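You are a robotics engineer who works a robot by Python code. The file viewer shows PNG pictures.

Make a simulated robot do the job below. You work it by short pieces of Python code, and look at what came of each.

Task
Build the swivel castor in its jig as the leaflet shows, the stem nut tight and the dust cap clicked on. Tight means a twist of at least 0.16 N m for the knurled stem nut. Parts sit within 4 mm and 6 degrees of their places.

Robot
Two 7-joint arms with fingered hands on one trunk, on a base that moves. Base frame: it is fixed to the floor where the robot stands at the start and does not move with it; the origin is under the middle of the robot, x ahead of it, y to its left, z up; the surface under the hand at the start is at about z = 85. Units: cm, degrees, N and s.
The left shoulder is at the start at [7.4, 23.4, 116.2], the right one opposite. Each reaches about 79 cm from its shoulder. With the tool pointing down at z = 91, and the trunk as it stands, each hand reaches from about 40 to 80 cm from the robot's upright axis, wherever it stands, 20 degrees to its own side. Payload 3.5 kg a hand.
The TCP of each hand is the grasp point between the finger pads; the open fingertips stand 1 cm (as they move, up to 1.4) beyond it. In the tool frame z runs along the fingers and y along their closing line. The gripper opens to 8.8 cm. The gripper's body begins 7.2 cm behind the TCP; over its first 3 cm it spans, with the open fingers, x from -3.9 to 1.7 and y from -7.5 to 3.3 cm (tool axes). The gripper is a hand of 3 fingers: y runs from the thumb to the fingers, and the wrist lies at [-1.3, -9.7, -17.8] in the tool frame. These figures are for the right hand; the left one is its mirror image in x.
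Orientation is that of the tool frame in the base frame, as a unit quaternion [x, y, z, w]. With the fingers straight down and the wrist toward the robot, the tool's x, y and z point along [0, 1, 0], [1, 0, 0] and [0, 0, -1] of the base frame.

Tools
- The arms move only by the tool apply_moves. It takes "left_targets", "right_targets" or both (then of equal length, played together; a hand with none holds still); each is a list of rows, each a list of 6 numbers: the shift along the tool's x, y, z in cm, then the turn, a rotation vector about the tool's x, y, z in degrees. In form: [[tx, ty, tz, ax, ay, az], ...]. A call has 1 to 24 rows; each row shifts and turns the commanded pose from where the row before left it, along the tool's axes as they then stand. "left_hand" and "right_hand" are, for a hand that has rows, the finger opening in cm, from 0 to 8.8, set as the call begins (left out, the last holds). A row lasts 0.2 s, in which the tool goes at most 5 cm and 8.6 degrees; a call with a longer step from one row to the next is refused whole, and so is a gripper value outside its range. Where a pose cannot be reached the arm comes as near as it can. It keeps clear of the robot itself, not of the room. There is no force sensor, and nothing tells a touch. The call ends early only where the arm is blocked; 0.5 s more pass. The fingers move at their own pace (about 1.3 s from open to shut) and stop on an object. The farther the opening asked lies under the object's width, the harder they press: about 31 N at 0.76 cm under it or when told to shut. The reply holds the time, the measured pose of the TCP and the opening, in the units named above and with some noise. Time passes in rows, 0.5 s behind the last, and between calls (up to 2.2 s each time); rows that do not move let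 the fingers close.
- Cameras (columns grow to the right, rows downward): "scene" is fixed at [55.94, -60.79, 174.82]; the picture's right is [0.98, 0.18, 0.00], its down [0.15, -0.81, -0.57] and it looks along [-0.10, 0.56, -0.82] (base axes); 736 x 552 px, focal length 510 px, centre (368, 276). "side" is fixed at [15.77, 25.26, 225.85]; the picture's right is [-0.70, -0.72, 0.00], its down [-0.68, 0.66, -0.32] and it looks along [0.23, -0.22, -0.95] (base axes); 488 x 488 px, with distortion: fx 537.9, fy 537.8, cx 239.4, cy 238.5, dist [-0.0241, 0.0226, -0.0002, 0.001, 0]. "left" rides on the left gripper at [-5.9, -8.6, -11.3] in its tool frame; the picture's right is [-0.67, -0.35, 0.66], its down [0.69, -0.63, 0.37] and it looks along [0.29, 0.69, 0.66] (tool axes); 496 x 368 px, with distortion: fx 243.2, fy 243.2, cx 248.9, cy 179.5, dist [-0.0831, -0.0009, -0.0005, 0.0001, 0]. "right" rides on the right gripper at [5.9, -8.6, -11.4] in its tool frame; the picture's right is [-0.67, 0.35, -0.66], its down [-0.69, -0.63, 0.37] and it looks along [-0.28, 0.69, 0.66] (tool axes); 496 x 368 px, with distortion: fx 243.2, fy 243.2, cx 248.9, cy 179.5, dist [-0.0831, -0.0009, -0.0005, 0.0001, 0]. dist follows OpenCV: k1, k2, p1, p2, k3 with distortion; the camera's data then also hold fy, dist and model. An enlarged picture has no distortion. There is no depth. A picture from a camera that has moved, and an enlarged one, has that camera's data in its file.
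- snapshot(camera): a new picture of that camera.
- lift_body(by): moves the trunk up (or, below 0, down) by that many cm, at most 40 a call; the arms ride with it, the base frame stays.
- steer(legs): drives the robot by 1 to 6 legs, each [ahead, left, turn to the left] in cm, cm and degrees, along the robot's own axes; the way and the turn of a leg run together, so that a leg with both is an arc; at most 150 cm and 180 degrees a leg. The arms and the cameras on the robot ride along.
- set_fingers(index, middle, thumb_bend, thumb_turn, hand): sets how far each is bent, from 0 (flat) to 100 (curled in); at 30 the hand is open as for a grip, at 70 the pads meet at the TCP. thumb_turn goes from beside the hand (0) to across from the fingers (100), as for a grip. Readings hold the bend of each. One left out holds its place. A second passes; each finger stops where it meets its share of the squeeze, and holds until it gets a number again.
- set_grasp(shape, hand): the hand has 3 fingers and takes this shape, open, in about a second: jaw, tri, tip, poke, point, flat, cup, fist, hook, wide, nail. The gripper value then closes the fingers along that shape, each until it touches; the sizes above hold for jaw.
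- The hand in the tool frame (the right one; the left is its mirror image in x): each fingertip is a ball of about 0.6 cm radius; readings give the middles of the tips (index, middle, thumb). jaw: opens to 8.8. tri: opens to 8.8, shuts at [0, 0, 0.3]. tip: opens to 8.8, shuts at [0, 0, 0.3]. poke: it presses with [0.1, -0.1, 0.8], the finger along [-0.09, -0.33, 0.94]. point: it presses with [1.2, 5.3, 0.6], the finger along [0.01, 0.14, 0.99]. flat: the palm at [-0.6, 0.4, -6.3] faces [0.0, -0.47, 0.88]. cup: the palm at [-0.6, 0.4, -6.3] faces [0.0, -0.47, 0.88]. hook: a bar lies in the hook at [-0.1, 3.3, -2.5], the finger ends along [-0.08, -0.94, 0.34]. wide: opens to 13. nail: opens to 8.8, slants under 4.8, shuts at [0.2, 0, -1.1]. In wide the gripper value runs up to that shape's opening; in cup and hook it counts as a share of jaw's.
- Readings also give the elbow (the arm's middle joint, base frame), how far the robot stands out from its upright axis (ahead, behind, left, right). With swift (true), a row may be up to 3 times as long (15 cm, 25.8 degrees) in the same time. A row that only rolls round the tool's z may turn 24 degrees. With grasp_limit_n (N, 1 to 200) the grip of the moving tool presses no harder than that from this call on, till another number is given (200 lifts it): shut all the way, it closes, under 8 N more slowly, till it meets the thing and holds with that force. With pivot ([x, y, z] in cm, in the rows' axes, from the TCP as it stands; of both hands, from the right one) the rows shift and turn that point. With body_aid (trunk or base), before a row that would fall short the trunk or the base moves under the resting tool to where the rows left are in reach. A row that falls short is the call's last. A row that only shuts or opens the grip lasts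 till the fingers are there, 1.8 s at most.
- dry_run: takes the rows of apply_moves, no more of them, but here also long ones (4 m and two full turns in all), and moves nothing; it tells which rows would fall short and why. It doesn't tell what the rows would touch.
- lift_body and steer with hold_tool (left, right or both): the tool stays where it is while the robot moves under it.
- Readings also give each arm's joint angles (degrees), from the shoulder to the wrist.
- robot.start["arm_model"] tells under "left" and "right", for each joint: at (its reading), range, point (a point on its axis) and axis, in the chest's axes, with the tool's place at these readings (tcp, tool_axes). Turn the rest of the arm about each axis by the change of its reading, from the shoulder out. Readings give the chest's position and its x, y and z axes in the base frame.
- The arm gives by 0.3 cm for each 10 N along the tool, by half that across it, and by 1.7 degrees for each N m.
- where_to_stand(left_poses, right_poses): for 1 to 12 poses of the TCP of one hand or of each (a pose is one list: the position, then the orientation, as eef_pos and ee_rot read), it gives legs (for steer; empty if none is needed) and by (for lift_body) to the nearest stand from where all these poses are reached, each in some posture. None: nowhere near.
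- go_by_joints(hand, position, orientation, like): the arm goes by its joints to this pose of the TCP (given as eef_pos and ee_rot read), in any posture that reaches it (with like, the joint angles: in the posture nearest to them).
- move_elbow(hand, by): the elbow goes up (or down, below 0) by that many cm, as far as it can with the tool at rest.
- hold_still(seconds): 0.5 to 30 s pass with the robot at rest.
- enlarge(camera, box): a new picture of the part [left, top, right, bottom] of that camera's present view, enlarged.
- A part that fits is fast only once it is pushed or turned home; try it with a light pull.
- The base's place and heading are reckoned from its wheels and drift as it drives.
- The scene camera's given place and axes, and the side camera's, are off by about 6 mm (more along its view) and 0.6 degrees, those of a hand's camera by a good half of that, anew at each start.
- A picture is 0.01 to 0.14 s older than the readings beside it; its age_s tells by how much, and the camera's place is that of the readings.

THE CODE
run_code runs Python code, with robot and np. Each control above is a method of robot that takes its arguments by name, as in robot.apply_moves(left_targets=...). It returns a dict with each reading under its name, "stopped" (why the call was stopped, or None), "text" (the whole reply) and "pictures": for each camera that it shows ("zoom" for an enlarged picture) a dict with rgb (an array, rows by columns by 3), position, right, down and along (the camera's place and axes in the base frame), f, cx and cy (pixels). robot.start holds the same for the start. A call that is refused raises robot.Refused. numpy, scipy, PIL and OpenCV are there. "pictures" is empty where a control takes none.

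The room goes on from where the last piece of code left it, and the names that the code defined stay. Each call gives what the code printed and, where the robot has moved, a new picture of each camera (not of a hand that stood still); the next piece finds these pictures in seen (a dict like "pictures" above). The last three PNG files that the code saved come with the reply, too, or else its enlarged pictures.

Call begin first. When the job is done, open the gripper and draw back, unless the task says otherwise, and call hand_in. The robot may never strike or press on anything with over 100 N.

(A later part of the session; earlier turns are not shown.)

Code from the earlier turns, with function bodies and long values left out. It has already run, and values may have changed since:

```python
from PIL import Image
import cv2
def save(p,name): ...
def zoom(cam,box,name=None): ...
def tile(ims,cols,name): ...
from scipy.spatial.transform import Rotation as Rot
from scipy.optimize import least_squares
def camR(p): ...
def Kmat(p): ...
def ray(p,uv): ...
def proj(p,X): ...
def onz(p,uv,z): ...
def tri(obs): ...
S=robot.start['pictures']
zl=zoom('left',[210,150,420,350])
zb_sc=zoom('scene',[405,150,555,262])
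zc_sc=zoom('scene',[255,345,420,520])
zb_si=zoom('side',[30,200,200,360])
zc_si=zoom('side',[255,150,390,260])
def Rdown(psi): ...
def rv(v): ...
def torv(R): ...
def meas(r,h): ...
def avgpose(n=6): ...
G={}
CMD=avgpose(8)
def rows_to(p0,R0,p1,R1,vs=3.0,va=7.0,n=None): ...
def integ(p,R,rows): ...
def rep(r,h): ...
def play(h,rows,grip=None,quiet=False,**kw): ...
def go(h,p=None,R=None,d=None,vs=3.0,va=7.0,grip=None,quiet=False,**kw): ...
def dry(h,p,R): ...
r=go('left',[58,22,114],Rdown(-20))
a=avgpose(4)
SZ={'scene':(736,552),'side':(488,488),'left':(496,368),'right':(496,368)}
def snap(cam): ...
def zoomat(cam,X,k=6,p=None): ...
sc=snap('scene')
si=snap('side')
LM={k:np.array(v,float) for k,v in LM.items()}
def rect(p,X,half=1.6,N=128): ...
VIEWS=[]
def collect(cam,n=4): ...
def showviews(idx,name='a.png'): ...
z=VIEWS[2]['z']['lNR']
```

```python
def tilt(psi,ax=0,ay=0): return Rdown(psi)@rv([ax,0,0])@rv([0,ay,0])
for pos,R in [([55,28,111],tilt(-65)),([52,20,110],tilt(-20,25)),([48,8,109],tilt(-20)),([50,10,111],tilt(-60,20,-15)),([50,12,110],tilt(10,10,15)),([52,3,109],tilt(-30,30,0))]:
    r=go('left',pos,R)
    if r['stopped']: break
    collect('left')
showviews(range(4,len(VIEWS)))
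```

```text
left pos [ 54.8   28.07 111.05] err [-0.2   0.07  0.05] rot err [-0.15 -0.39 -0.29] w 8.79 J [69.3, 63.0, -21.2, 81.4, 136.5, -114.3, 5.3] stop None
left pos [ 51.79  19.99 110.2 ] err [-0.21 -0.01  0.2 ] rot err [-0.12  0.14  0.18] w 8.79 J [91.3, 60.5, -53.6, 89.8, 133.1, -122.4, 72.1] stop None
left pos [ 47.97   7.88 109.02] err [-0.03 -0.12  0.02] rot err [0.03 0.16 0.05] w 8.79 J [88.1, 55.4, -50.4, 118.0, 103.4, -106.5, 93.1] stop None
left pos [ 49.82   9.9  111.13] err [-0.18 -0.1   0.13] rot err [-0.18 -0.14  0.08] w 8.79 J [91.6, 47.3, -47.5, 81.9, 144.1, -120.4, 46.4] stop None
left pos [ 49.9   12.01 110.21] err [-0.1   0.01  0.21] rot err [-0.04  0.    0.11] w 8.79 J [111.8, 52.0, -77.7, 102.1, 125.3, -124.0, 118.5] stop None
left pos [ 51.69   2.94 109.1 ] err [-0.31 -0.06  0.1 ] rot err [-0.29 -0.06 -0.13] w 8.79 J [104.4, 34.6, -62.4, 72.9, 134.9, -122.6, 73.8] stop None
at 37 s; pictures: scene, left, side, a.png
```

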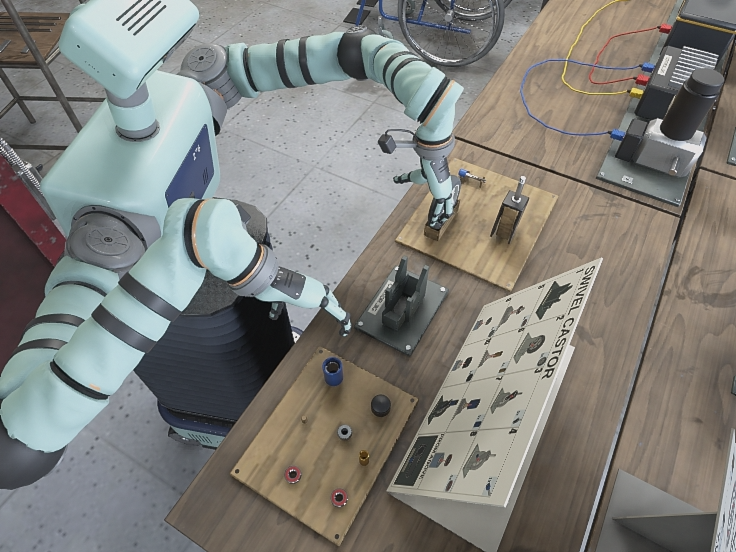

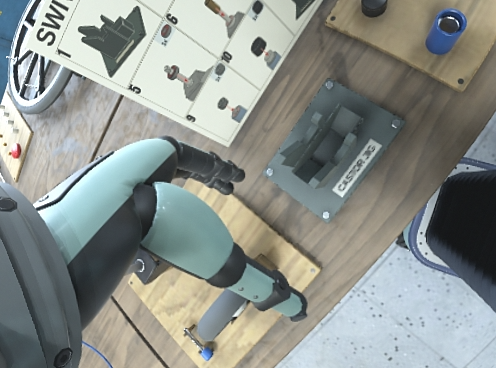

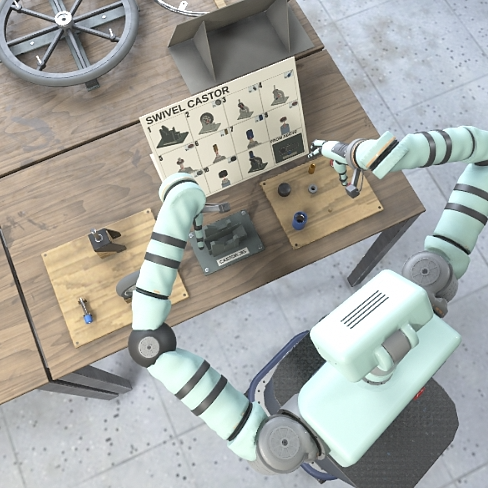

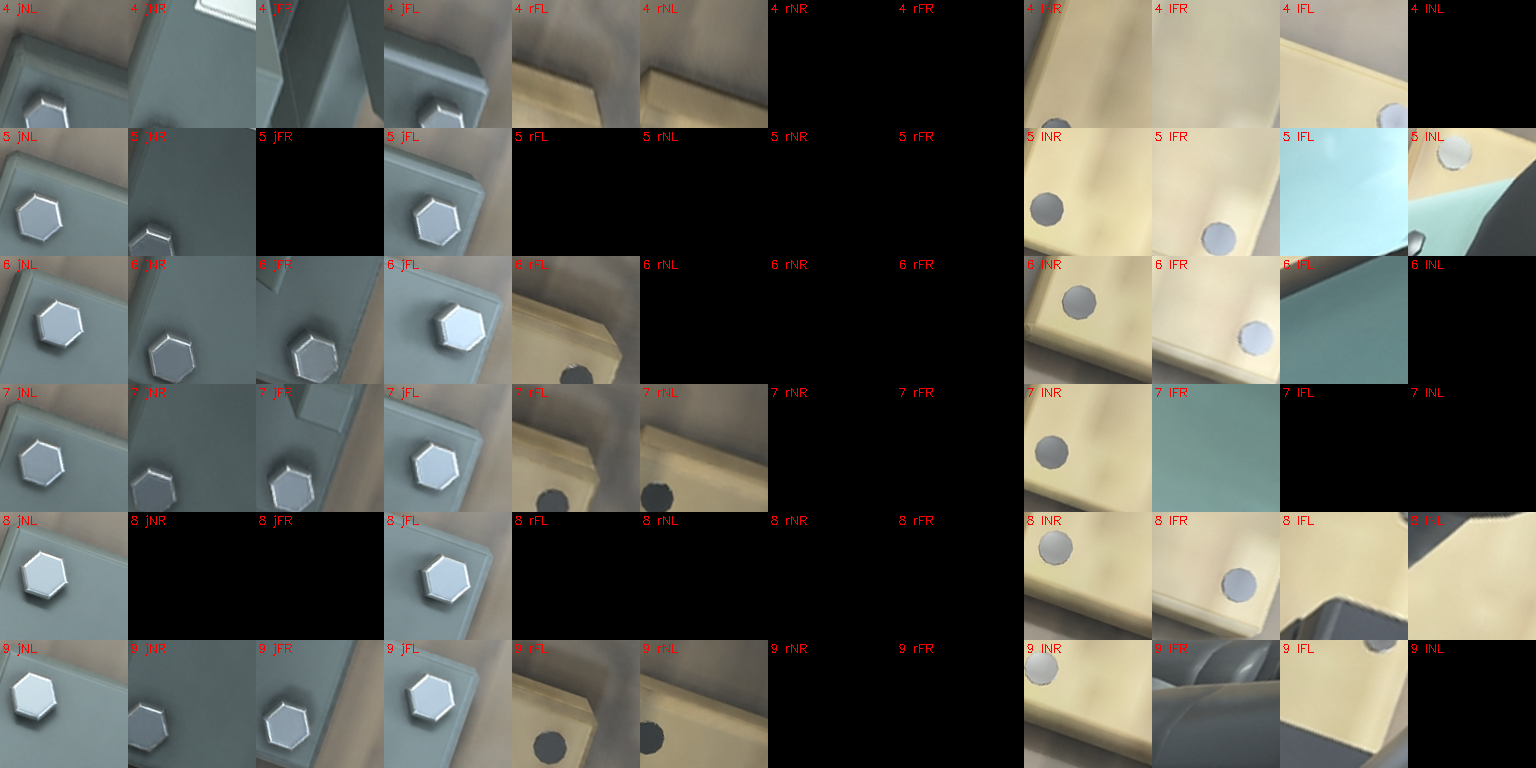

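```python
go('left',[50,30,114],tilt(-20))
n0=len(VIEWS)
for pos,R in [([44,-24,107],tilt(-20,15)),([44,-38,106],tilt(0,20)),([47,-30,107],tilt(45,10,15)),([50,-16,109],tilt(60,25)),([48,-10,109],tilt(20,10,-15)),([50,-6,109],tilt(0,30))]:
    r=go('right',pos,R)
    if r['stopped']: break
    collect('right')
showviews(range(n0,len(VIEWS)))
```

```text
left pos [ 49.8   29.94 114.11] err [-0.2  -0.06  0.11] rot err [-0.09 -0.07 -0.11] w 8.79 J [72.2, 87.1, -31.5, 108.1, 121.1, -95.0, 50.8] stop None
right pos [ 43.9  -23.94 107.16] err [-0.1   0.06  0.16] rot err [-0.23 -0.03  0.23] w 8.78 J [84.7, 79.4, -52.1, 122.8, 126.3, -120.8, 123.1] stop None
right pos [ 43.83 -38.15 106.2 ] err [-0.17 -0.15  0.2 ] rot err [0.03 0.04 0.16] w 8.78 J [59.3, 96.6, -34.6, 109.4, 127.4, -102.9, 64.3] stop None
right pos [ 46.93 -29.85 107.14] err [-0.07  0.15  0.14] rot err [-0.08 -0.25  0.09] w 8.78 J [60.6, 80.2, -28.3, 98.2, 142.5, -103.4, 27.9] stop None
right pos [ 49.74 -15.75 109.18] err [-0.26  0.25  0.18] rot err [-0.16  0.23  0.28] w 8.78 J [89.8, 54.2, -49.8, 91.8, 138.0, -123.6, 41.0] stop None
right pos [ 47.72  -9.82 109.09] err [-0.28  0.18  0.09] rot err [-0.03 -0.12  0.06] w 8.78 J [100.2, 53.4, -62.7, 112.3, 115.5, -118.2, 92.4] stop None
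right pos [ 49.73  -5.86 109.24] err [-0.27  0.14  0.24] rot err [-0. -0.  0.] w 8.78 J [106.6, 44.4, -70.6, 84.7, 137.4, -117.9, 103.6] stop None
at 63 s; pictures: scene, right, left, side, a.png
```

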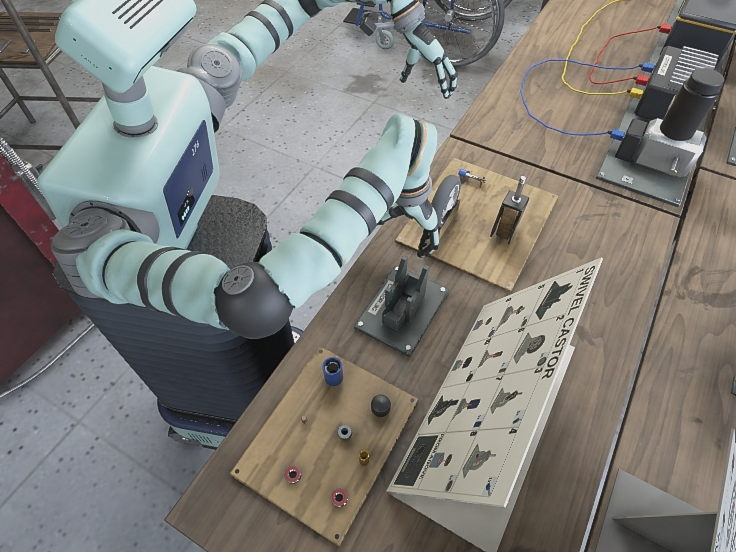

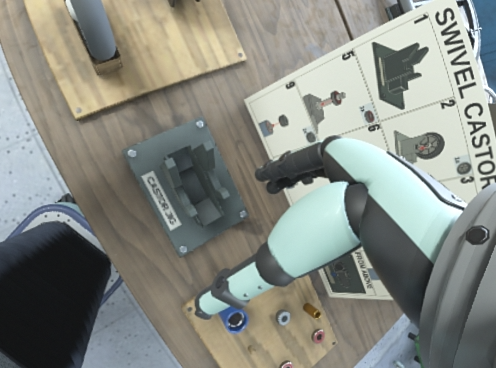

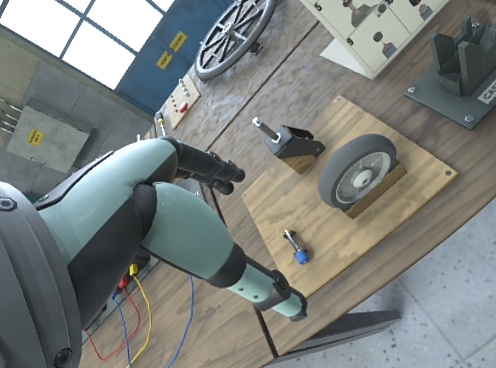

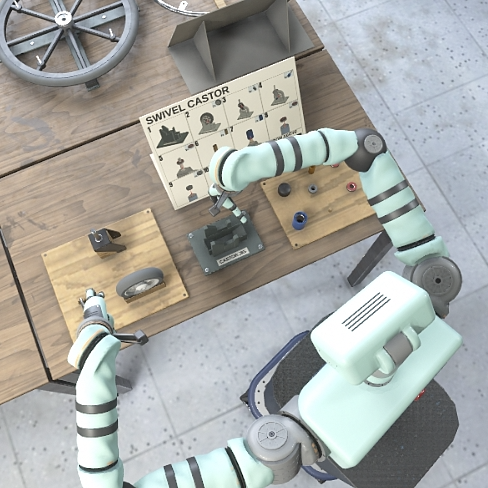

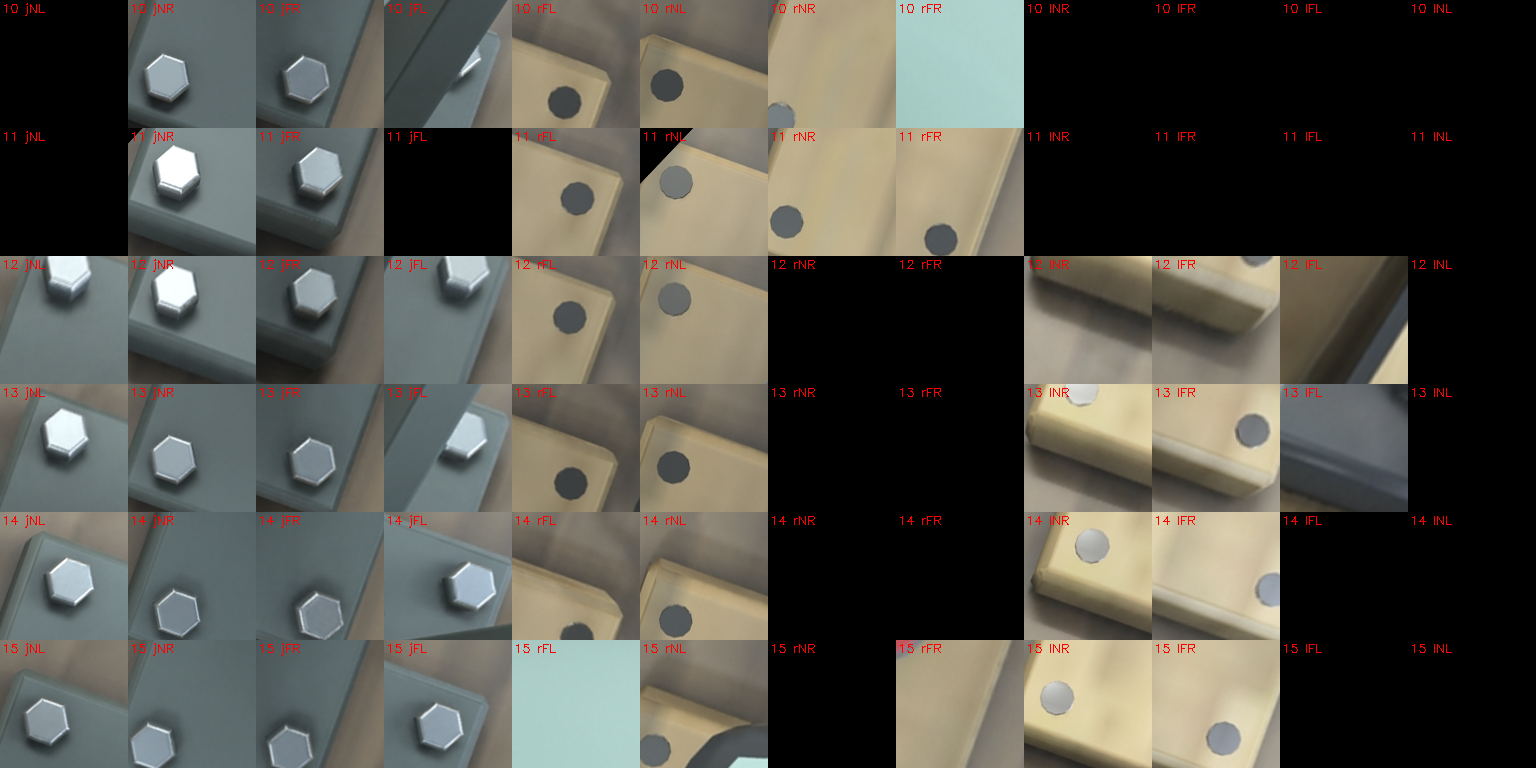

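```python
from scipy import ndimage as ndi
def detect(p,X,hexa,half=2.8,N=224):
    im=rect(p,X,half,N).astype(np.float32); s=N/(2*half)
    im=cv2.GaussianBlur(im,(0,0),1.0)
    gx=cv2.Sobel(im,cv2.CV_32F,1,0)/8; gy=cv2.Sobel(im,cv2.CV_32F,0,1)/8
    best=None
    for rad in (np.arange(.46,.54,.015) if hexa else np.arange(.385,.435,.015)):
        pts=[]
        if hexa:
            for a in np.radians(10+60*np.arange(6)):
                n=np.array([np.cos(a),-np.sin(a)]);t=np.array([-n[1],n[0]])
                for u in np.linspace(-.22,.22,7): pts.append((n*rad+t*u,n))
        else:
            for a in np.linspace(0,2*np.pi,40,endpoint=False):
                n=np.array([np.cos(a),np.sin(a)]); pts.append((n*rad,n))
        sc=np.zeros((N,N),np.float32)
        for q,n in pts:
            g=gx*n[0]+gy*n[1]
            g=np.sqrt(np.maximum(-g.mean(2),0)) if hexa else np.sqrt(np.linalg.norm(g,axis=2))
            sc+=cv2.warpAffine(g.astype(np.float32),np.float32([[1,0,-q[0]*s],[0,1,-q[1]*s]]),(N,N))
        sc/=len(pts); j,i=np.unravel_index(sc.argmax(),sc.shape)
        if best is None or sc[j,i]>best[0]: best=(sc[j,i],i,j,rad)
    v,i,j,rad=best
    P=np.array([X[0]+(i+.5)/s-half,X[1]-((j+.5)/s-half),X[2]])
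    return v,proj(p,P)[0],P,rad
bad={(0,'jNL'),(1,'rFR'),(3,'jFL'),(3,'rFR'),(4,'jFR'),(5,'lFL'),(6,'lFL'),(7,'lFR'),(9,'lFR'),(10,'jFL'),(10,'rFR'),(12,'lFL'),(13,'lFL'),(13,'jFL'),(15,'rFL'),(8,'lFL')}
OBS=[];ims=[]
for i,v in enumerate(VIEWS):
    for k,z in v['z'].items():
        if (i,k) in bad: continue
        X=LM[k].copy()
        if v['cam'] in('left','right'): X[2]+=1.0 if k[0]!='l' else 1.5
        s_,uv,P,rad=detect(z,X,k[0]=='j')
        OBS.append((i,k,uv,s_)); im=rect(z,P,.8,96).copy(); cv2.drawMarker(im,(48,48),(0,255,0),0,10); cv2.putText(im,f'{len(OBS)-1} {s_:.1f}',(1,10),0,.4,(255,0,0),1); ims.append(im)
tile(ims,16,'a.png')
```

```text
at 63 s; pictures: a.png
```

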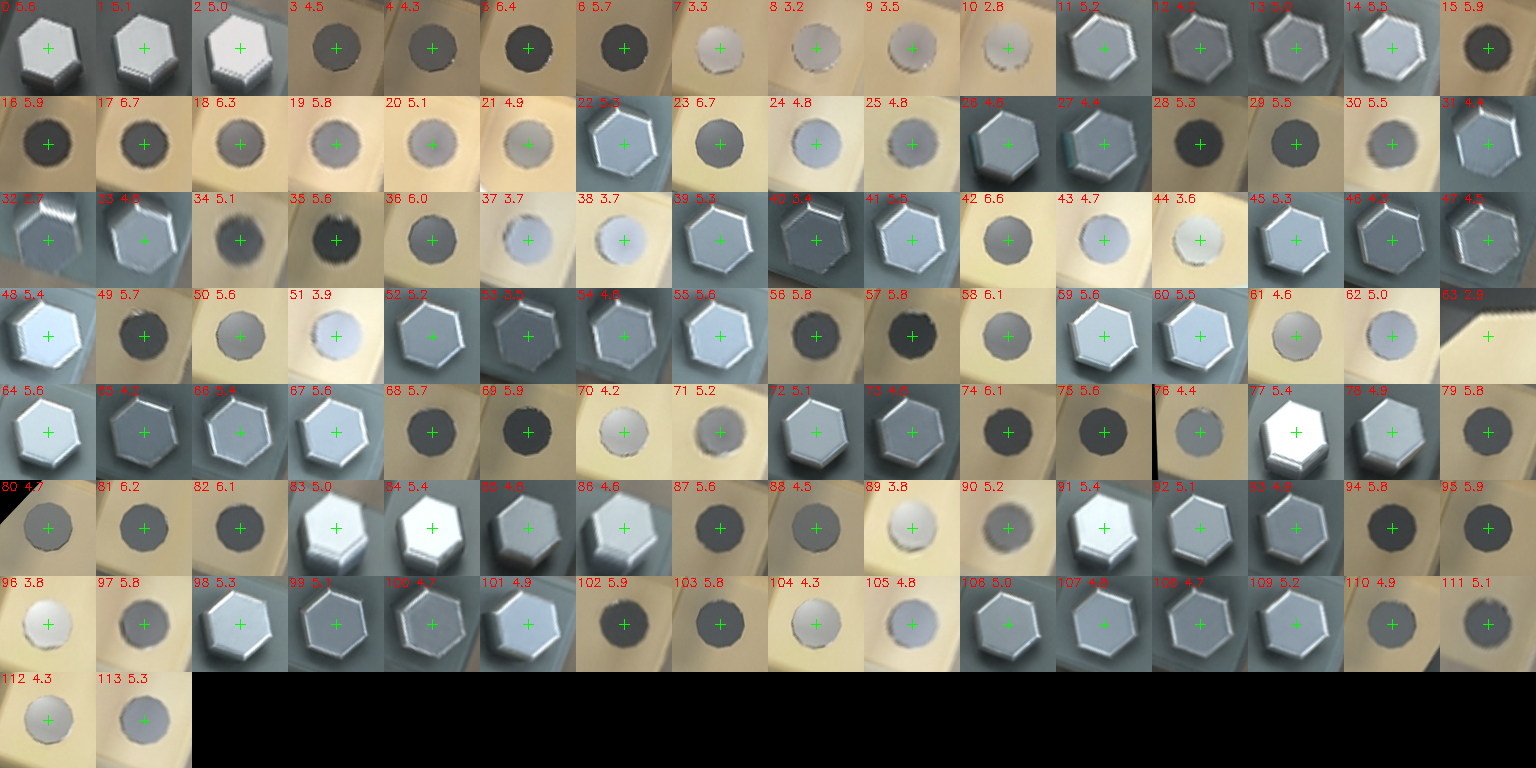

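```python
OB=[o for n,o in enumerate(OBS) if n not in(63,32)]
def orth(R):
    u,s,vt=np.linalg.svd(R); return u@vt
HE0={}
for h in('left','right'):
    vs=[v for v in VIEWS if v['cam']==h]
    HE0[h]=(np.mean([v['pose'][1].T@(v['full']['position']-v['pose'][0]) for v in vs],0),orth(np.mean([v['pose'][1].T@camR(v['full']).T for v in vs],0)))
    print(h,HE0[h][0],HE0[h][1].T)
for c,i in(('scene',0),('side',1)): HE0[c]=(VIEWS[i]['full']['position'].copy(),orth(camR(VIEWS[i]['full']).T))
CN=['scene','side','left','right'];KN=list(LM)
def setcam(p,t,R):
    q=dict(p);q['position']=t;q['right'],q['down'],q['along']=R.T;return q
def unpack(x):
    he={c:(HE0[c][0]+x[6*i:6*i+3],HE0[c][1]@rv(x[6*i+3:6*i+6])) for i,c in enumerate(CN)}
    lm={k:x[24+3*i:27+3*i] for i,k in enumerate(KN)}
    return he,lm,x[24+3*len(KN):].reshape(-1,6)
def res(x,show=False):
    he,lm,dv=unpack(x);out=[];cams=[]
    for v,d in zip(VIEWS,dv):
        t,R=he[v['cam']]
        if v['pose'] is not None:
            P,Q=v['pose'];P=P+d[:3];Q=Q@rv(d[3:]);t,R=P+Q@t,Q@R
        cams.append((t,R))
    for i,k,uv,s_ in OB:
        z=setcam(VIEWS[i]['z'][k],*cams[i]); e=(proj(z,lm[k])[0]-uv)/z['f']*np.linalg.norm(lm[k]-z['position'])
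        out+=list(e/.025)
    if show: return np.array(out).reshape(-1,2)*.025
    out+=list((x[:24].reshape(4,6)/np.array([[.6]*6,[.6]*6,[.35]*6,[.35]*6])).ravel())
    out+=list((dv/[.02,.02,.02,.04,.04,.04]).ravel())
    for grp in(['jNL','jNR','jFR','jFL'],['rFL','rNL','rNR','rFR'],['lNR','lFR','lFL','lNL']):
        zs=np.array([lm[k][2] for k in grp]); out+=list((zs-zs.mean())/.02)
    return np.array(out)
x0=np.r_[np.zeros(24),np.concatenate([LM[k]+[0,0,1] for k in KN]),np.zeros(6*len(VIEWS))]
sol=least_squares(res,x0,loss='soft_l1',f_scale=2)
HE,lm,dv=unpack(sol.x); print(sol.x[:24].reshape(4,6)); 
for k in lm: print(k,lm[k])
e=res(sol.x,True); print('rms',np.sqrt((e**2).mean()),np.abs(e).max()); print(dv)
cov=np.linalg.inv(sol.jac.T@sol.jac); print(np.sqrt(np.diag(cov))[:36].reshape(-1,6))
```

```text
left [ -5.958  -8.64  -11.407] [[-0.67  -0.348  0.655]
 [ 0.685 -0.63   0.366]
 [ 0.285  0.695  0.66 ]]
right [  5.895  -8.624 -11.251] [[-0.67   0.348 -0.656]
 [-0.685 -0.63   0.365]
 [-0.286  0.694  0.661]]
[[-0.573 -0.626  0.661  0.548 -0.378  0.272]
 [ 0.095 -0.349 -0.901  0.12   0.161  0.481]
 [-0.185  0.104  0.149  0.166 -0.123  0.288]
 [ 0.394 -0.016 -0.003 -0.095 -0.091 -0.21 ]]
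jNL [49.133  4.251 86.274]
jNR [ 43.796 -10.608  86.29 ]
jFR [ 53.961 -14.264  86.271]
jFL [59.296  0.612 86.275]
rFL [ 56.169 -24.725  85.914]
rNL [ 37.333 -17.976  85.915]
rNR [ 28.552 -42.453  85.906]
rFR [ 47.392 -49.212  85.908]
lNR [48.459 13.096 85.94 ]
lFR [72.931  4.33  85.939]
lFL [83.063 32.557 85.946]
lNL [58.597 41.35  85.938]
rms 0.011311351763048792 0.03581049522128516
[[-0.    -0.    -0.     0.     0.     0.   ]
 [ 0.    -0.    -0.    -0.     0.    -0.   ]
 [ 0.021  0.045  0.019 -0.043  0.134 -0.134]
 [-0.038  0.023 -0.003  0.084  0.047 -0.059]
 [-0.023 -0.009 -0.031  0.063 -0.025  0.116]
 [ 0.001 -0.003 -0.013  0.007 -0.016 -0.012]
 [ 0.013 -0.069  0.002 -0.034 -0.041  0.017]
 [-0.007  0.025  0.004  0.013  0.011 -0.011]
 [-0.031  0.006 -0.01   0.04   0.037  0.065]
 [ 0.025 -0.006  0.034 -0.042 -0.037 -0.045]
 [-0.021 -0.019  0.013  0.023 -0.056  0.007]
 [ 0.021  0.008 -0.022 -0.026  0.001  0.04 ]
 [-0.075  0.031  0.036 -0.022  0.222 -0.087]
 [ 0.036 -0.018 -0.004  0.007 -0.057  0.019]
 [ 0.006 -0.013 -0.011  0.003 -0.013  0.008]
 [ 0.04  -0.011 -0.004 -0.049 -0.015  0.042]]
[[0.145 0.098 0.12  0.065 0.074 0.051]
 [0.267 0.277 0.161 0.13  0.085 0.044]
 [0.038 0.038 0.047 0.053 0.048 0.044]
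 [0.034 0.037 0.048 0.045 0.048 0.045]
 [0.023 0.024 0.042 0.023 0.024 0.041]
 [0.024 0.026 0.042 0.025 0.026 0.042]]
at 63 s; pictures: none, as the robot has not moved
```

```python
JC=np.mean([lm[k] for k in('jNL','jNR','jFR','jFL')],0);JC[2]=0
dv_=lm['jNL']+lm['jFL']-lm['jNR']-lm['jFR']; PSI=np.degrees(np.arctan2(dv_[1],dv_[0]))-90; print(JC,PSI)
RJ=rv([0,0,PSI]); U,V,Z=RJ.T
def W(u,v=None,z=None):
    q=np.array(u,float) if v is None else np.array([u,v,z],float); return JC+q@RJ.T
def J(X): return (np.array(X)-JC)@RJ
for k in lm: print(k,J(lm[k]))
def fix(p,cam,pose=None):
    t,R=HE[cam]
    if cam in('left','right'):
        if pose is None:
            Q=orth(camR(p).T)@HE0[cam][1].T; P=p['position']-Q@HE0[cam][0]
        else: P,Q=pose
        t,R=P+Q@t,Q@R
    return setcam(p,t,R)
def look(cam,X,k=6,pose=None,name=None):
    p=fix(snap(cam),cam,pose); z=fix(zoomat(cam,X,k,p),cam,pose)
    if name: save(z,name)
    return z
def ortho(p,ax,c,r1,r2,s=60,grid=True):
    # plane ax=c in the jig frame; ax 0: picture right=-v, up=z ; ax 1: right=u, up=z ; ax 2: right=-v, up=u
    a=np.arange(r1[0],r1[1],1/s);b=np.arange(r2[0],r2[1],1/s)[::-1]
    if ax in(0,2): a=a[::-1]
    A,B=np.meshgrid(a,b);C=np.full(A.shape,c)
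    Q={0:(C,A,B),1:(A,C,B),2:(B,A,C)}[ax]
    uv=proj(p,W(np.stack(Q,-1).reshape(-1,3))).astype(np.float32)
    im=cv2.remap(p['rgb'],uv[:,0].reshape(A.shape),uv[:,1].reshape(A.shape),cv2.INTER_CUBIC)
    if grid:
        o=im.copy()
        for g in range(int(np.ceil(r1[0])),int(np.floor(r1[1]))+1):
            i=int(np.abs(a-g).argmin()); cv2.line(o,(i,0),(i,len(b)),(255,255,0),1); cv2.putText(im,str(g),(i+2,12),0,.45,(255,0,0),1);cv2.putText(o,str(g),(i+2,12),0,.45,(255,0,0),1)
        for g in range(int(np.ceil(r2[0])),int(np.floor(r2[1]))+1):
            j=int(np.abs(b-g).argmin()); cv2.line(o,(0,j),(len(a),j),(255,255,0),1); cv2.putText(im,str(g),(2,j-2),0,.45,(255,0,0),1);cv2.putText(o,str(g),(2,j-2),0,.45,(255,0,0),1)
        im=cv2.addWeighted(im,.65,o,.35,0)
    return im
def bright(im,g=.6): return (255*(im/255.)**g).astype(np.uint8)
pose=avgpose(4)
jr1=look('right',W(0,0,89),4,pose['right'],'a.png')
r=go('right',W(-13,-4,98),tilt(PSI+15,-5))
pose=avgpose(4); jr2=look('right',W(0,0,89),2.5,pose['right'],'b.png')
js=look('scene',W(0,0,89),6,name='c.png'); jsi=look('side',W(0,0,89),6)
```

```text
[51.547 -5.002  0.   ] -19.74426417764076
jNL [-5.397  7.894 86.274]
jNR [-5.401 -7.895 86.29 ]
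jFR [ 5.401 -7.902 86.271]
jFL [ 5.397  7.903 86.275]
rFL [ 11.014 -17.001  85.914]
rNL [ -8.995 -17.013  85.915]
rNR [ -8.991 -43.018  85.906]
rFR [ 11.025 -43.014  85.908]
lNR [-9.021 15.991 85.94 ]
lFR [16.975 16.008 85.939]
lFL [16.975 45.998 85.946]
lNL [-9.023 46.009 85.938]
right pos [37.77 -4.24 98.14] err [-0.19   0.135  0.14 ] rot err [0.19 0.12 0.45] w 8.78 J [105.2, 42.0, -87.6, 138.0, 96.2, -118.9, 164.8] stop None
at 68 s; pictures: scene, right, side, a.png, b.png, c.png
```

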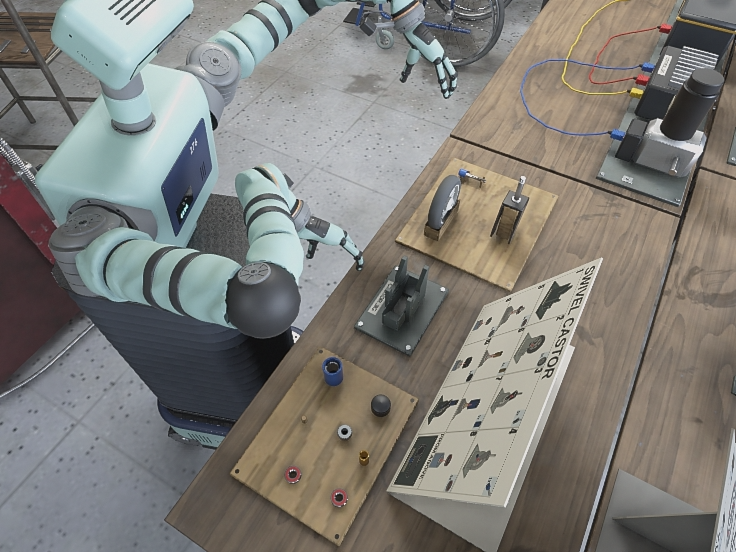

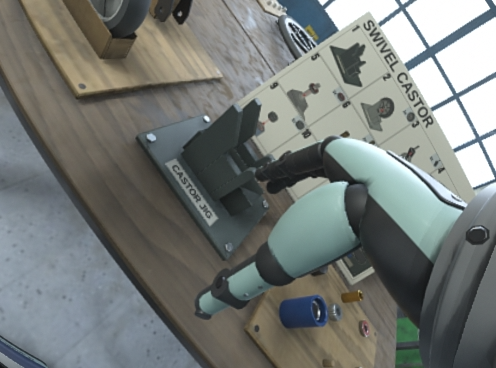

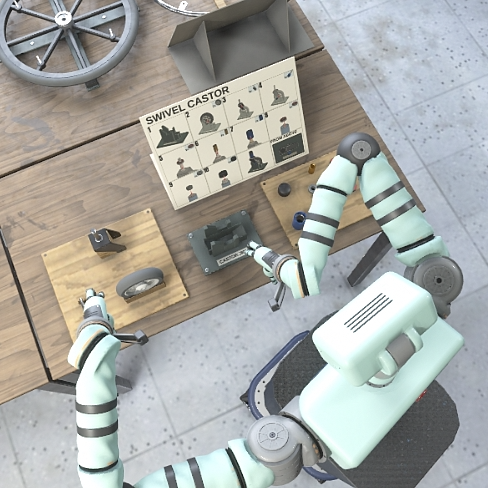

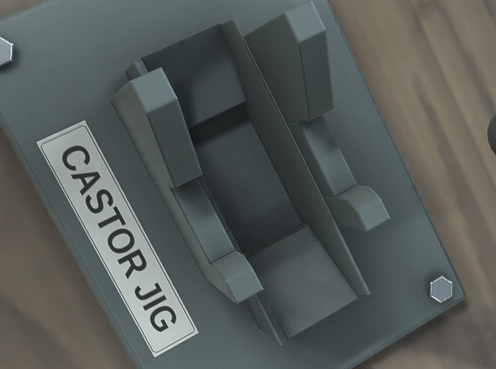

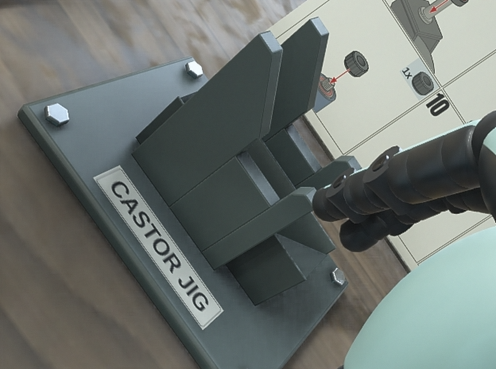

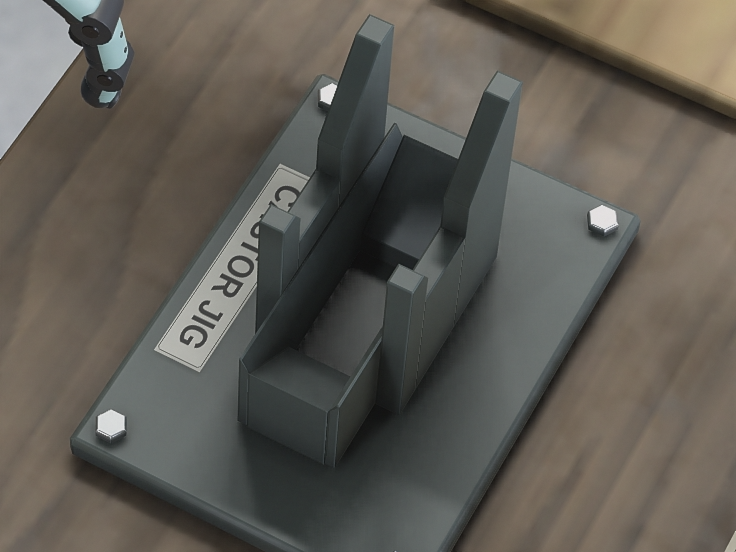

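```python
def T(*obs):
    X,e=tri(list(obs)); print(J(X),e); return J(X)
T((js,(376,27)),(jr1,(155,88)),(jr2,(271,42)))
T((js,(503,85)),(jr1,(305,20)),(jr2,(319,26)))
T((js,(278,218)),(jr1,(246,287)),(jr2,(309,193)))
T((js,(406,277)),(jr1,(373,213)))
Image.fromarray(np.hstack([bright(ortho(jr2,0,-2.55,(-7,7),(85,96),55)),bright(ortho(js,0,2.55,(-7,7),(85,96),55))])).save('a.png')
Image.fromarray(np.hstack([bright(ortho(p_,2,88.8,(-7,7),(-4,4),55)) for p_ in(jr1,jsi)])).save('b.png')
```

```text
[-2.335  4.319 96.239] [0.046 0.017 0.055]
[ 2.305  4.319 96.215] [0.017 0.026 0.025]
[-2.347 -2.107 93.468] [0.047 0.185 0.216]
[ 2.312 -2.157 93.505] [0.023 0.023]
at 68 s; pictures: a.png, b.png
```

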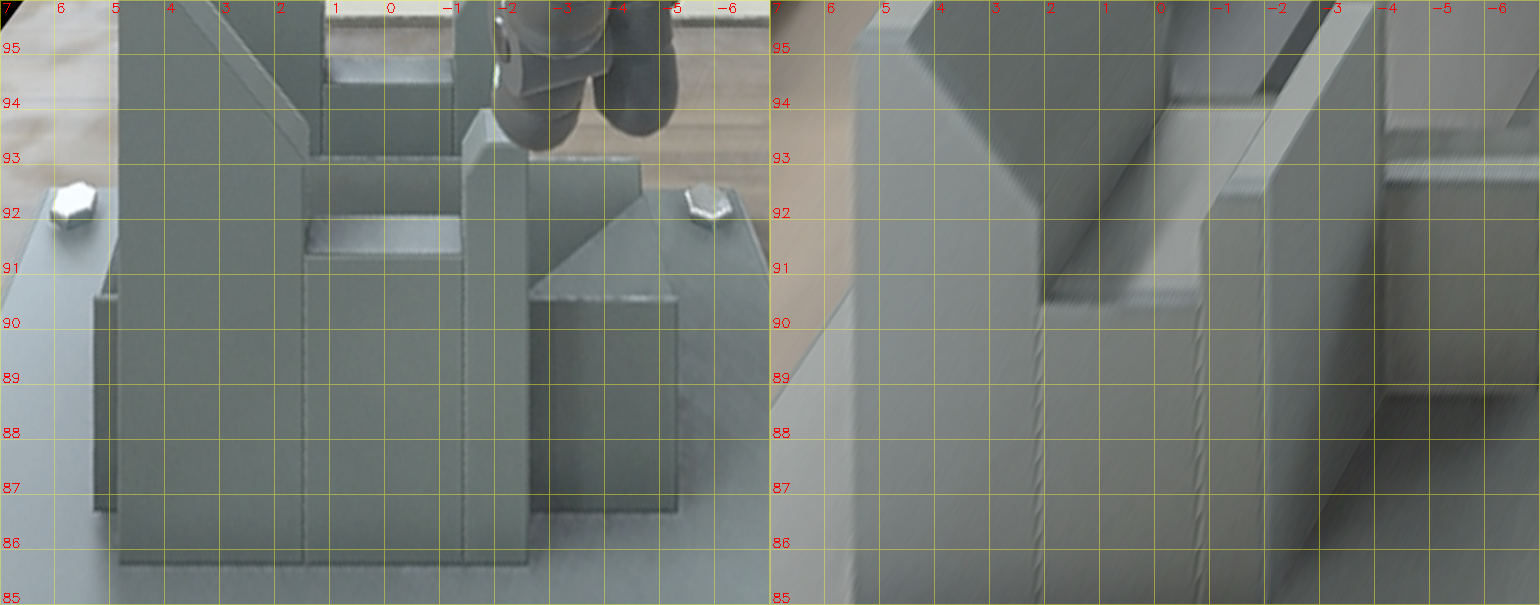

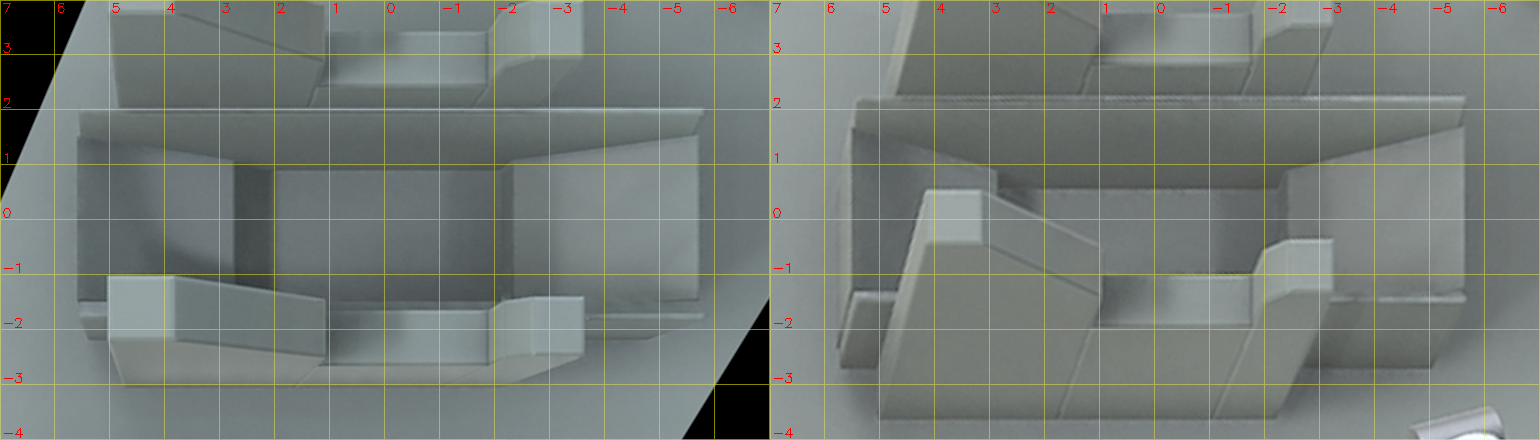

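```python
go('right',W(-8,-22,108),tilt(PSI+30,0))
r=go('left',W(-13,30,100),tilt(PSI-10,0))
pose=avgpose(4); wl1=look('left',W(-2,24,92),2.5,pose['left'],'a.png'); pl1=look('left',W(-2,41,88),5,pose['left'],'b.png'); fl1=look('left',W(11,29,94),4,pose['left'],'c.png')
ws=look('scene',W(-2,24,92),6);wsi=look('side',W(-2,24,92),6);fs=look('scene',W(11,29,94),6);fsi=look('side',W(11,29,94),6);ps=look('scene',W(-1,41,88),6);psi_=look('side',W(-1,41,88),6)
```

```text
right pos [ 37.41  -9.87 100.95] err [ 0.825 13.136 -7.05 ] rot err [  0.07  -3.5  -10.41] w 8.78 J [167.1, 25.9, -146.6, 144.2, 55.5, -36.8, 169.8] stop None
left pos [ 49.25  27.56 100.19] err [-0.196 -0.066  0.19 ] rot err [-0.16  0.04  0.  ] w 8.79 J [49.5, 81.7, -32.1, 116.1, 100.8, -72.6, 37.4] stop None
at 75 s; pictures: scene, right, left, side, a.png, b.png, c.png
```

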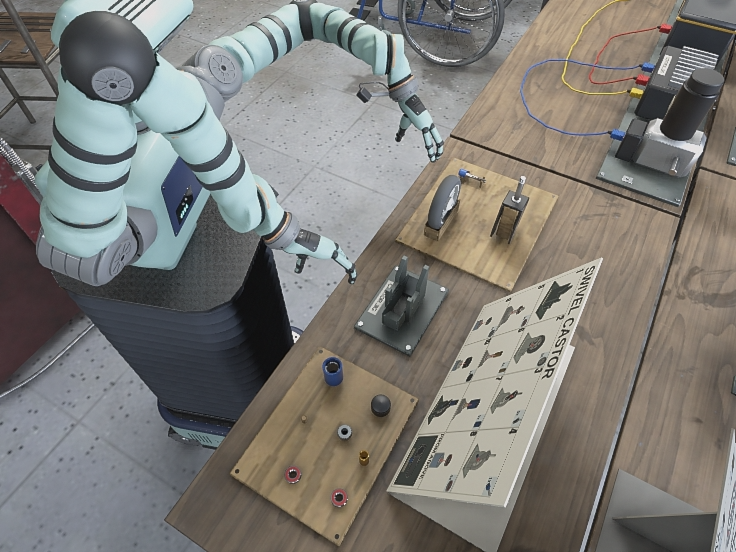

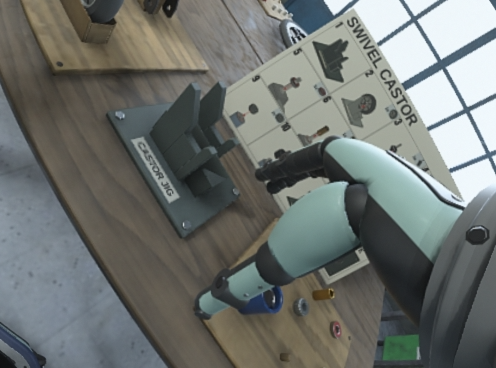

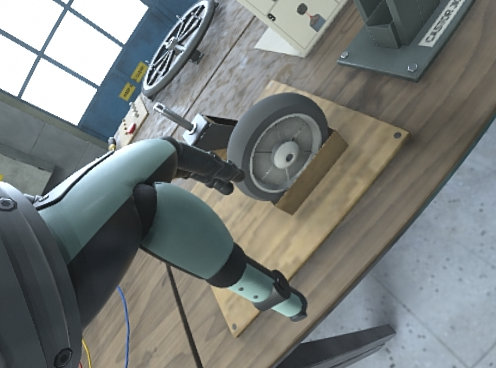

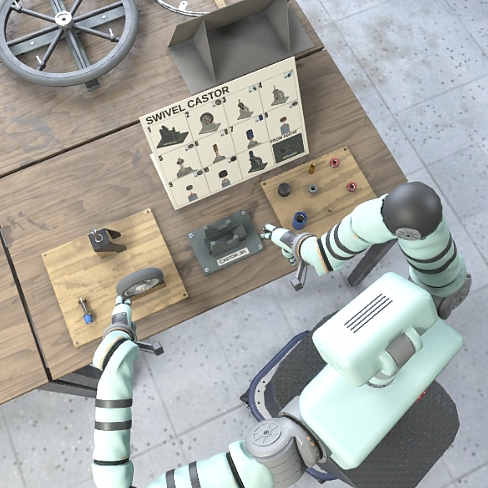

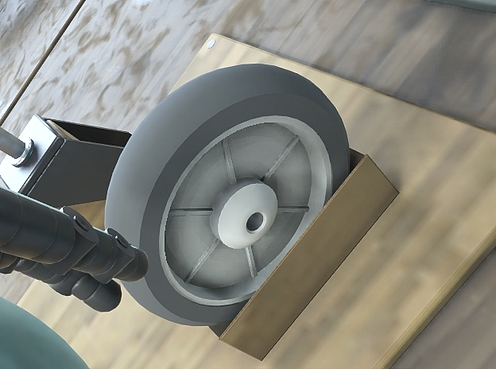

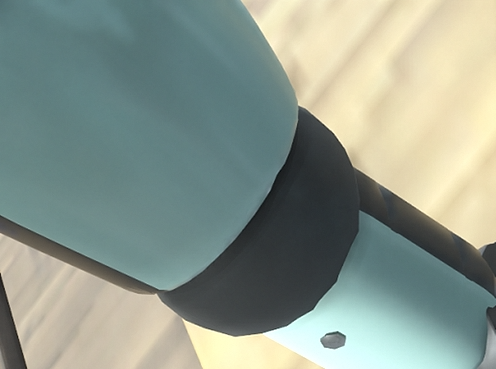

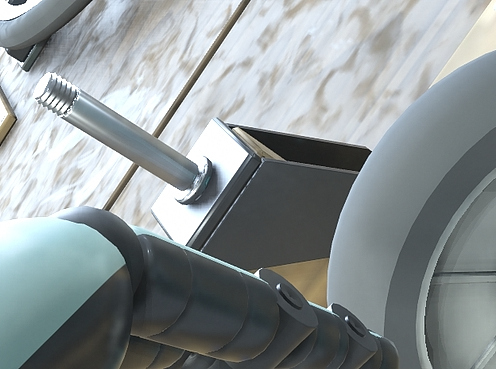

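```python
CMD['right']=avgpose(3)['right']
def play(h,rows,grip=None,quiet=False,check=True,**kw):
    r=None
    for i in range(0,len(rows),24):
        ch=rows[i:i+24]; a={h+'_targets':ch}
        if check:
            t=robot.dry_run(**a,**({'pivot':kw['pivot']} if 'pivot' in kw else {}))['text']
            if not t.startswith('every row is in reach'): raise RuntimeError('not in reach: '+t)
        if grip is not None: a[h+'_hand']=float(grip)
        r=robot.apply_moves(**a,**kw); G['last']=r
        CMD[h]=integ(*CMD[h],ch)
        if r['stopped'] or np.linalg.norm(meas(r,h)[0]-CMD[h][0])>1.8 or 'short' in r['text']:
            print('STOPPED/SHORT',r['stopped']); print(r['text'][:400]); rep(r,h); CMD[h]=meas(r,h); raise RuntimeError('stopped')
    if not quiet: rep(r,h)
    return r
dry('right',CMD['right'][0]+[2,0,10],CMD['right'][1])
r=robot.move_elbow(hand='right',by=-20); print(r['text'])
```

```text
every row is in reach
right fingertips at the last pose, as now bent (base frame): [[44.4, -9.2, 111.2], [44.5, -10.6, 111.1], [34.5, -9.7, 110.7]]
time: 76.9
left_eef_pos: [49.26, 27.56, 100.2]
left_ee_rot: [0.865, 0.502, -0.002, 0.001]
left_gripper_width: 8.79
left_shape: jaw
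left_bend: [30.0, 30.0, 30.0, 97.0]
left_fingertips: [[-0.47, 4.9, 0.35], [0.99, 4.98, 0.31], [0.02, -5.05, 0.14]]
left_joint angles: [49.5, 81.7, -32.1, 116.1, 100.8, -72.6, 37.4]
left_elbow: [19.23, 51.21, 114.3]
right_eef_pos: [37.47, -9.61, 101.11]
right_ee_rot: [0.708, 0.706, 0.02, 0.024]
right_gripper_width: 8.78
right_shape: jaw
right_bend: [30.0, 30.0, 30.0, 97.0]
right_fingertips: [[0.58, 4.9, 0.18], [-0.88, 5.06, 0.25], [-0.03, -4.94, 0.05]]
right_joint angles: [167.0, 26.1, -146.6, 144.2, 55.5, -36.9, 169.7]
right_elbow: [19.06, -17.45, 145.65]
right hand out of reach, approached as far as the arm can: row 1
trunk travel left (down, up): [-23.0, 22.5]
robot x, y, heading: [0.07, -0.46, 0.1]
stands out: [55.6, 23.0, 58.4, 29.0]
chest position: [1.31, 0.13, 115.2]
chest axes: [[0.9905, -0.0002, -0.1372], [0.0, 1.0, -0.0014], [0.1372, 0.0013, 0.9905]]
at 77 s; pictures: scene, side
```

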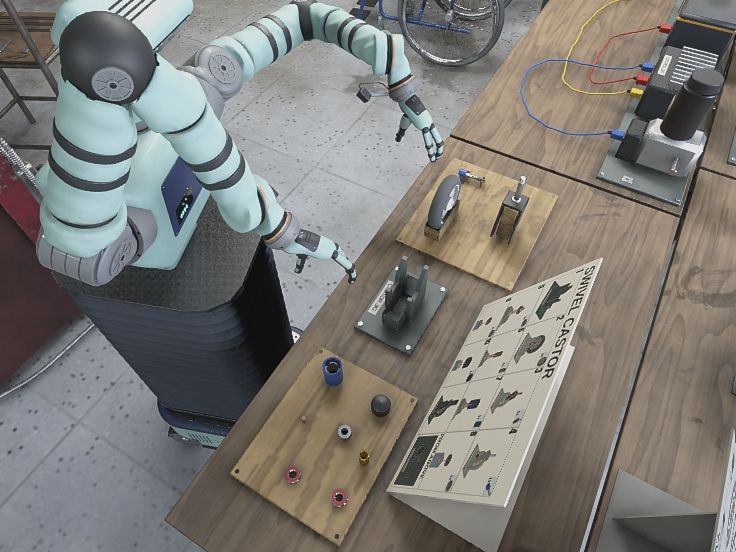

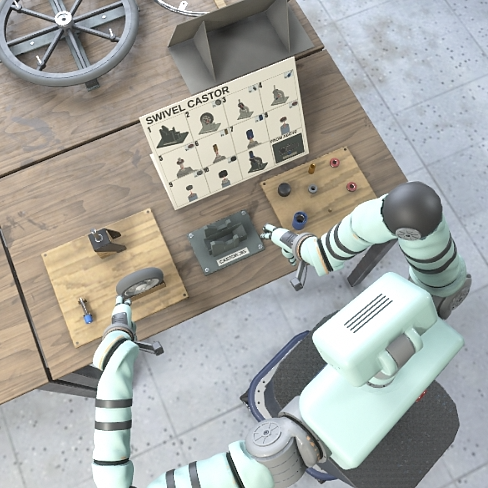

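```python
def play(h,rows,grip=None,quiet=False,check=True,**kw):
    r=None
    for i in range(0,len(rows),24):
        ch=rows[i:i+24]; a={h+'_targets':ch}
        if check:
            t=robot.dry_run(**a)['text']
            if not t.startswith('every row is in reach'): raise RuntimeError('not in reach: '+t)
        if grip is not None: a[h+'_hand']=float(grip)
        r=robot.apply_moves(**a,**kw); G['last']=r
        CMD[h]=integ(*CMD[h],ch)
        if r['stopped'] or np.linalg.norm(meas(r,h)[0]-CMD[h][0])>1.8 or 'short' in r['text'] or 'out of reach' in r['text']:
            print('STOPPED/SHORT',r['stopped']); print(r['text']); rep(r,h); CMD[h]=meas(r,h); raise RuntimeError('stopped')
    if not quiet: rep(r,h)
    return r
CMD['right']=avgpose(2)['right']
r=go('right',d=[5,0,13])
def gj(h,p,R,like=None):
    kw={'like':[float(x) for x in like]} if like is not None else {}
    r=robot.go_by_joints(hand=h,position=[float(x) for x in p],orientation=[float(x) for x in Rot.from_matrix(R).as_quat()],**kw)
    CMD[h]=(np.array(p,float),R.copy()); rep(r,h); G['last']=r; return r
r=gj('right',[42,-27,115],tilt(10),[74,97,-28,131,124,-105,85]); print(r['text'])
```

```text
right pos [ 42.47  -9.34 113.96] err [ 0.    0.27 -0.15] rot err [-0. -0.  0.] w 8.78 J [167.2, 54.2, -133.4, 128.2, 109.1, -53.5, 107.8] stop None
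right pos [ 42.14 -27.1  115.04] err [ 0.14 -0.1   0.04] rot err [ 0.07  0.09 -0.02] w 8.78 J [70.5, 95.7, -27.9, 127.4, 122.1, -97.2, 75.6] stop None
time: 82.2
left_eef_pos: [49.34, 27.37, 100.21]
left_ee_rot: [0.865, 0.502, -0.002, 0.001]
left_gripper_width: 8.79
left_shape: jaw
left_bend: [30.0, 30.0, 30.0, 97.0]
left_fingertips: [[-0.47, 4.9, 0.35], [0.99, 4.98, 0.31], [0.02, -5.05, 0.14]]
left_joint angles: [49.6, 81.7, -32.1, 116.0, 100.9, -72.6, 37.3]
left_elbow: [19.16, 51.49, 114.22]
right_eef_pos: [42.14, -27.1, 115.04]
right_ee_rot: [0.643, 0.766, 0.0, -0.001]
right_gripper_width: 8.78
right_shape: jaw
right_bend: [30.0, 30.0, 30.0, 97.0]
right_fingertips: [[0.58, 4.9, 0.18], [-0.88, 5.06, 0.25], [-0.03, -4.94, 0.05]]
right_joint angles: [70.5, 95.7, -27.9, 127.4, 122.1, -97.2, 75.6]
right_elbow: [16.11, -51.78, 123.32]
trunk travel left (down, up): [-23.0, 22.5]
robot x, y, heading: [0.07, -0.46, 0.1]
stands out: [55.7, 23.0, 58.2, 58.2]
chest position: [1.44, -0.11, 115.22]
chest axes: [[0.9904, 0.0, -0.1379], [0.0, 1.0, -0.0001], [0.1379, 0.0001, 0.9904]]
at 82 s; pictures: scene, right, side
```

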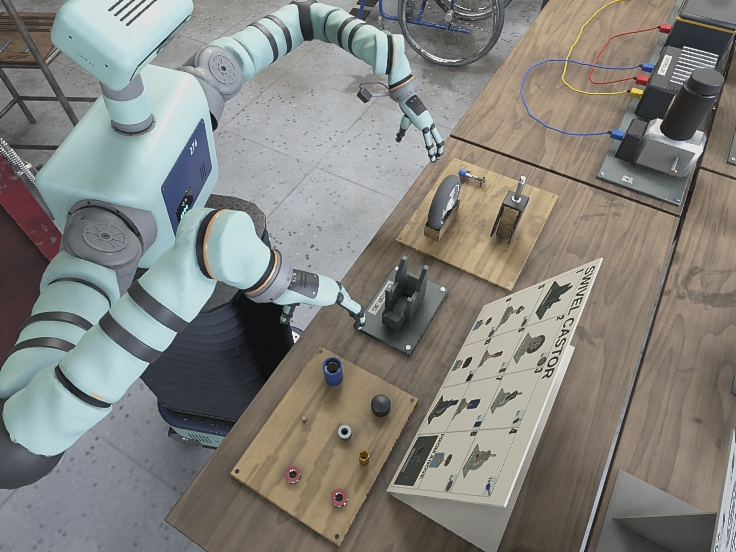

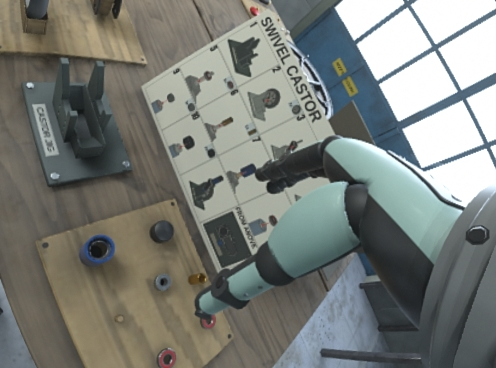

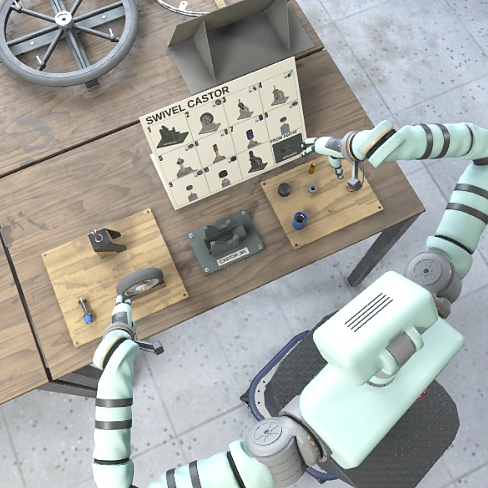

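```python
go('left',d=[0,0,3])
go('left',W(-5,47,99),tilt(PSI-10,5))
pose=avgpose(4); pl2=look('left',W(-2,40,88),5,pose['left'],'a.png'); wl2=look('left',W(-2,24,92),3,pose['left'])
go('left',d=[0,0,7])
go('left',W(6,37,106),tilt(PSI,0))
pose=avgpose(4); fl2=look('left',W(11,29,94),2.5,pose['left'],'b.png')
tile([ws['rgb'],wsi['rgb'],fs['rgb'],fsi['rgb'],ps['rgb'],psi_['rgb']],2,'c.png')
```

```text
left pos [ 49.15  27.55 103.04] err [-0.296 -0.076  0.04 ] rot err [-0.21  0.14  0.  ] w 8.79 J [53.0, 83.6, -31.4, 115.7, 105.9, -75.6, 37.8] stop None
left pos [62.47 40.79 99.24] err [-0.248 -0.134  0.24 ] rot err [-0.15  0.08 -0.29] w 8.79 J [65.7, 64.2, -35.0, 60.1, 112.6, -87.5, -0.2] stop None
left pos [ 62.5   41.07 106.17] err [-0.218  0.146  0.17 ] rot err [-0.03 -0.13 -0.2 ] w 8.79 J [74.3, 65.4, -35.4, 56.9, 116.6, -96.9, 4.3] stop None
left pos [ 69.63  27.91 106.28] err [-0.063  0.114  0.28 ] rot err [ 0.06  0.32 -0.21] w 8.79 J [82.5, 50.7, -42.0, 55.8, 98.5, -85.3, 23.0] stop None
at 92 s; pictures: scene, left, side, a.png, b.png, c.png
```

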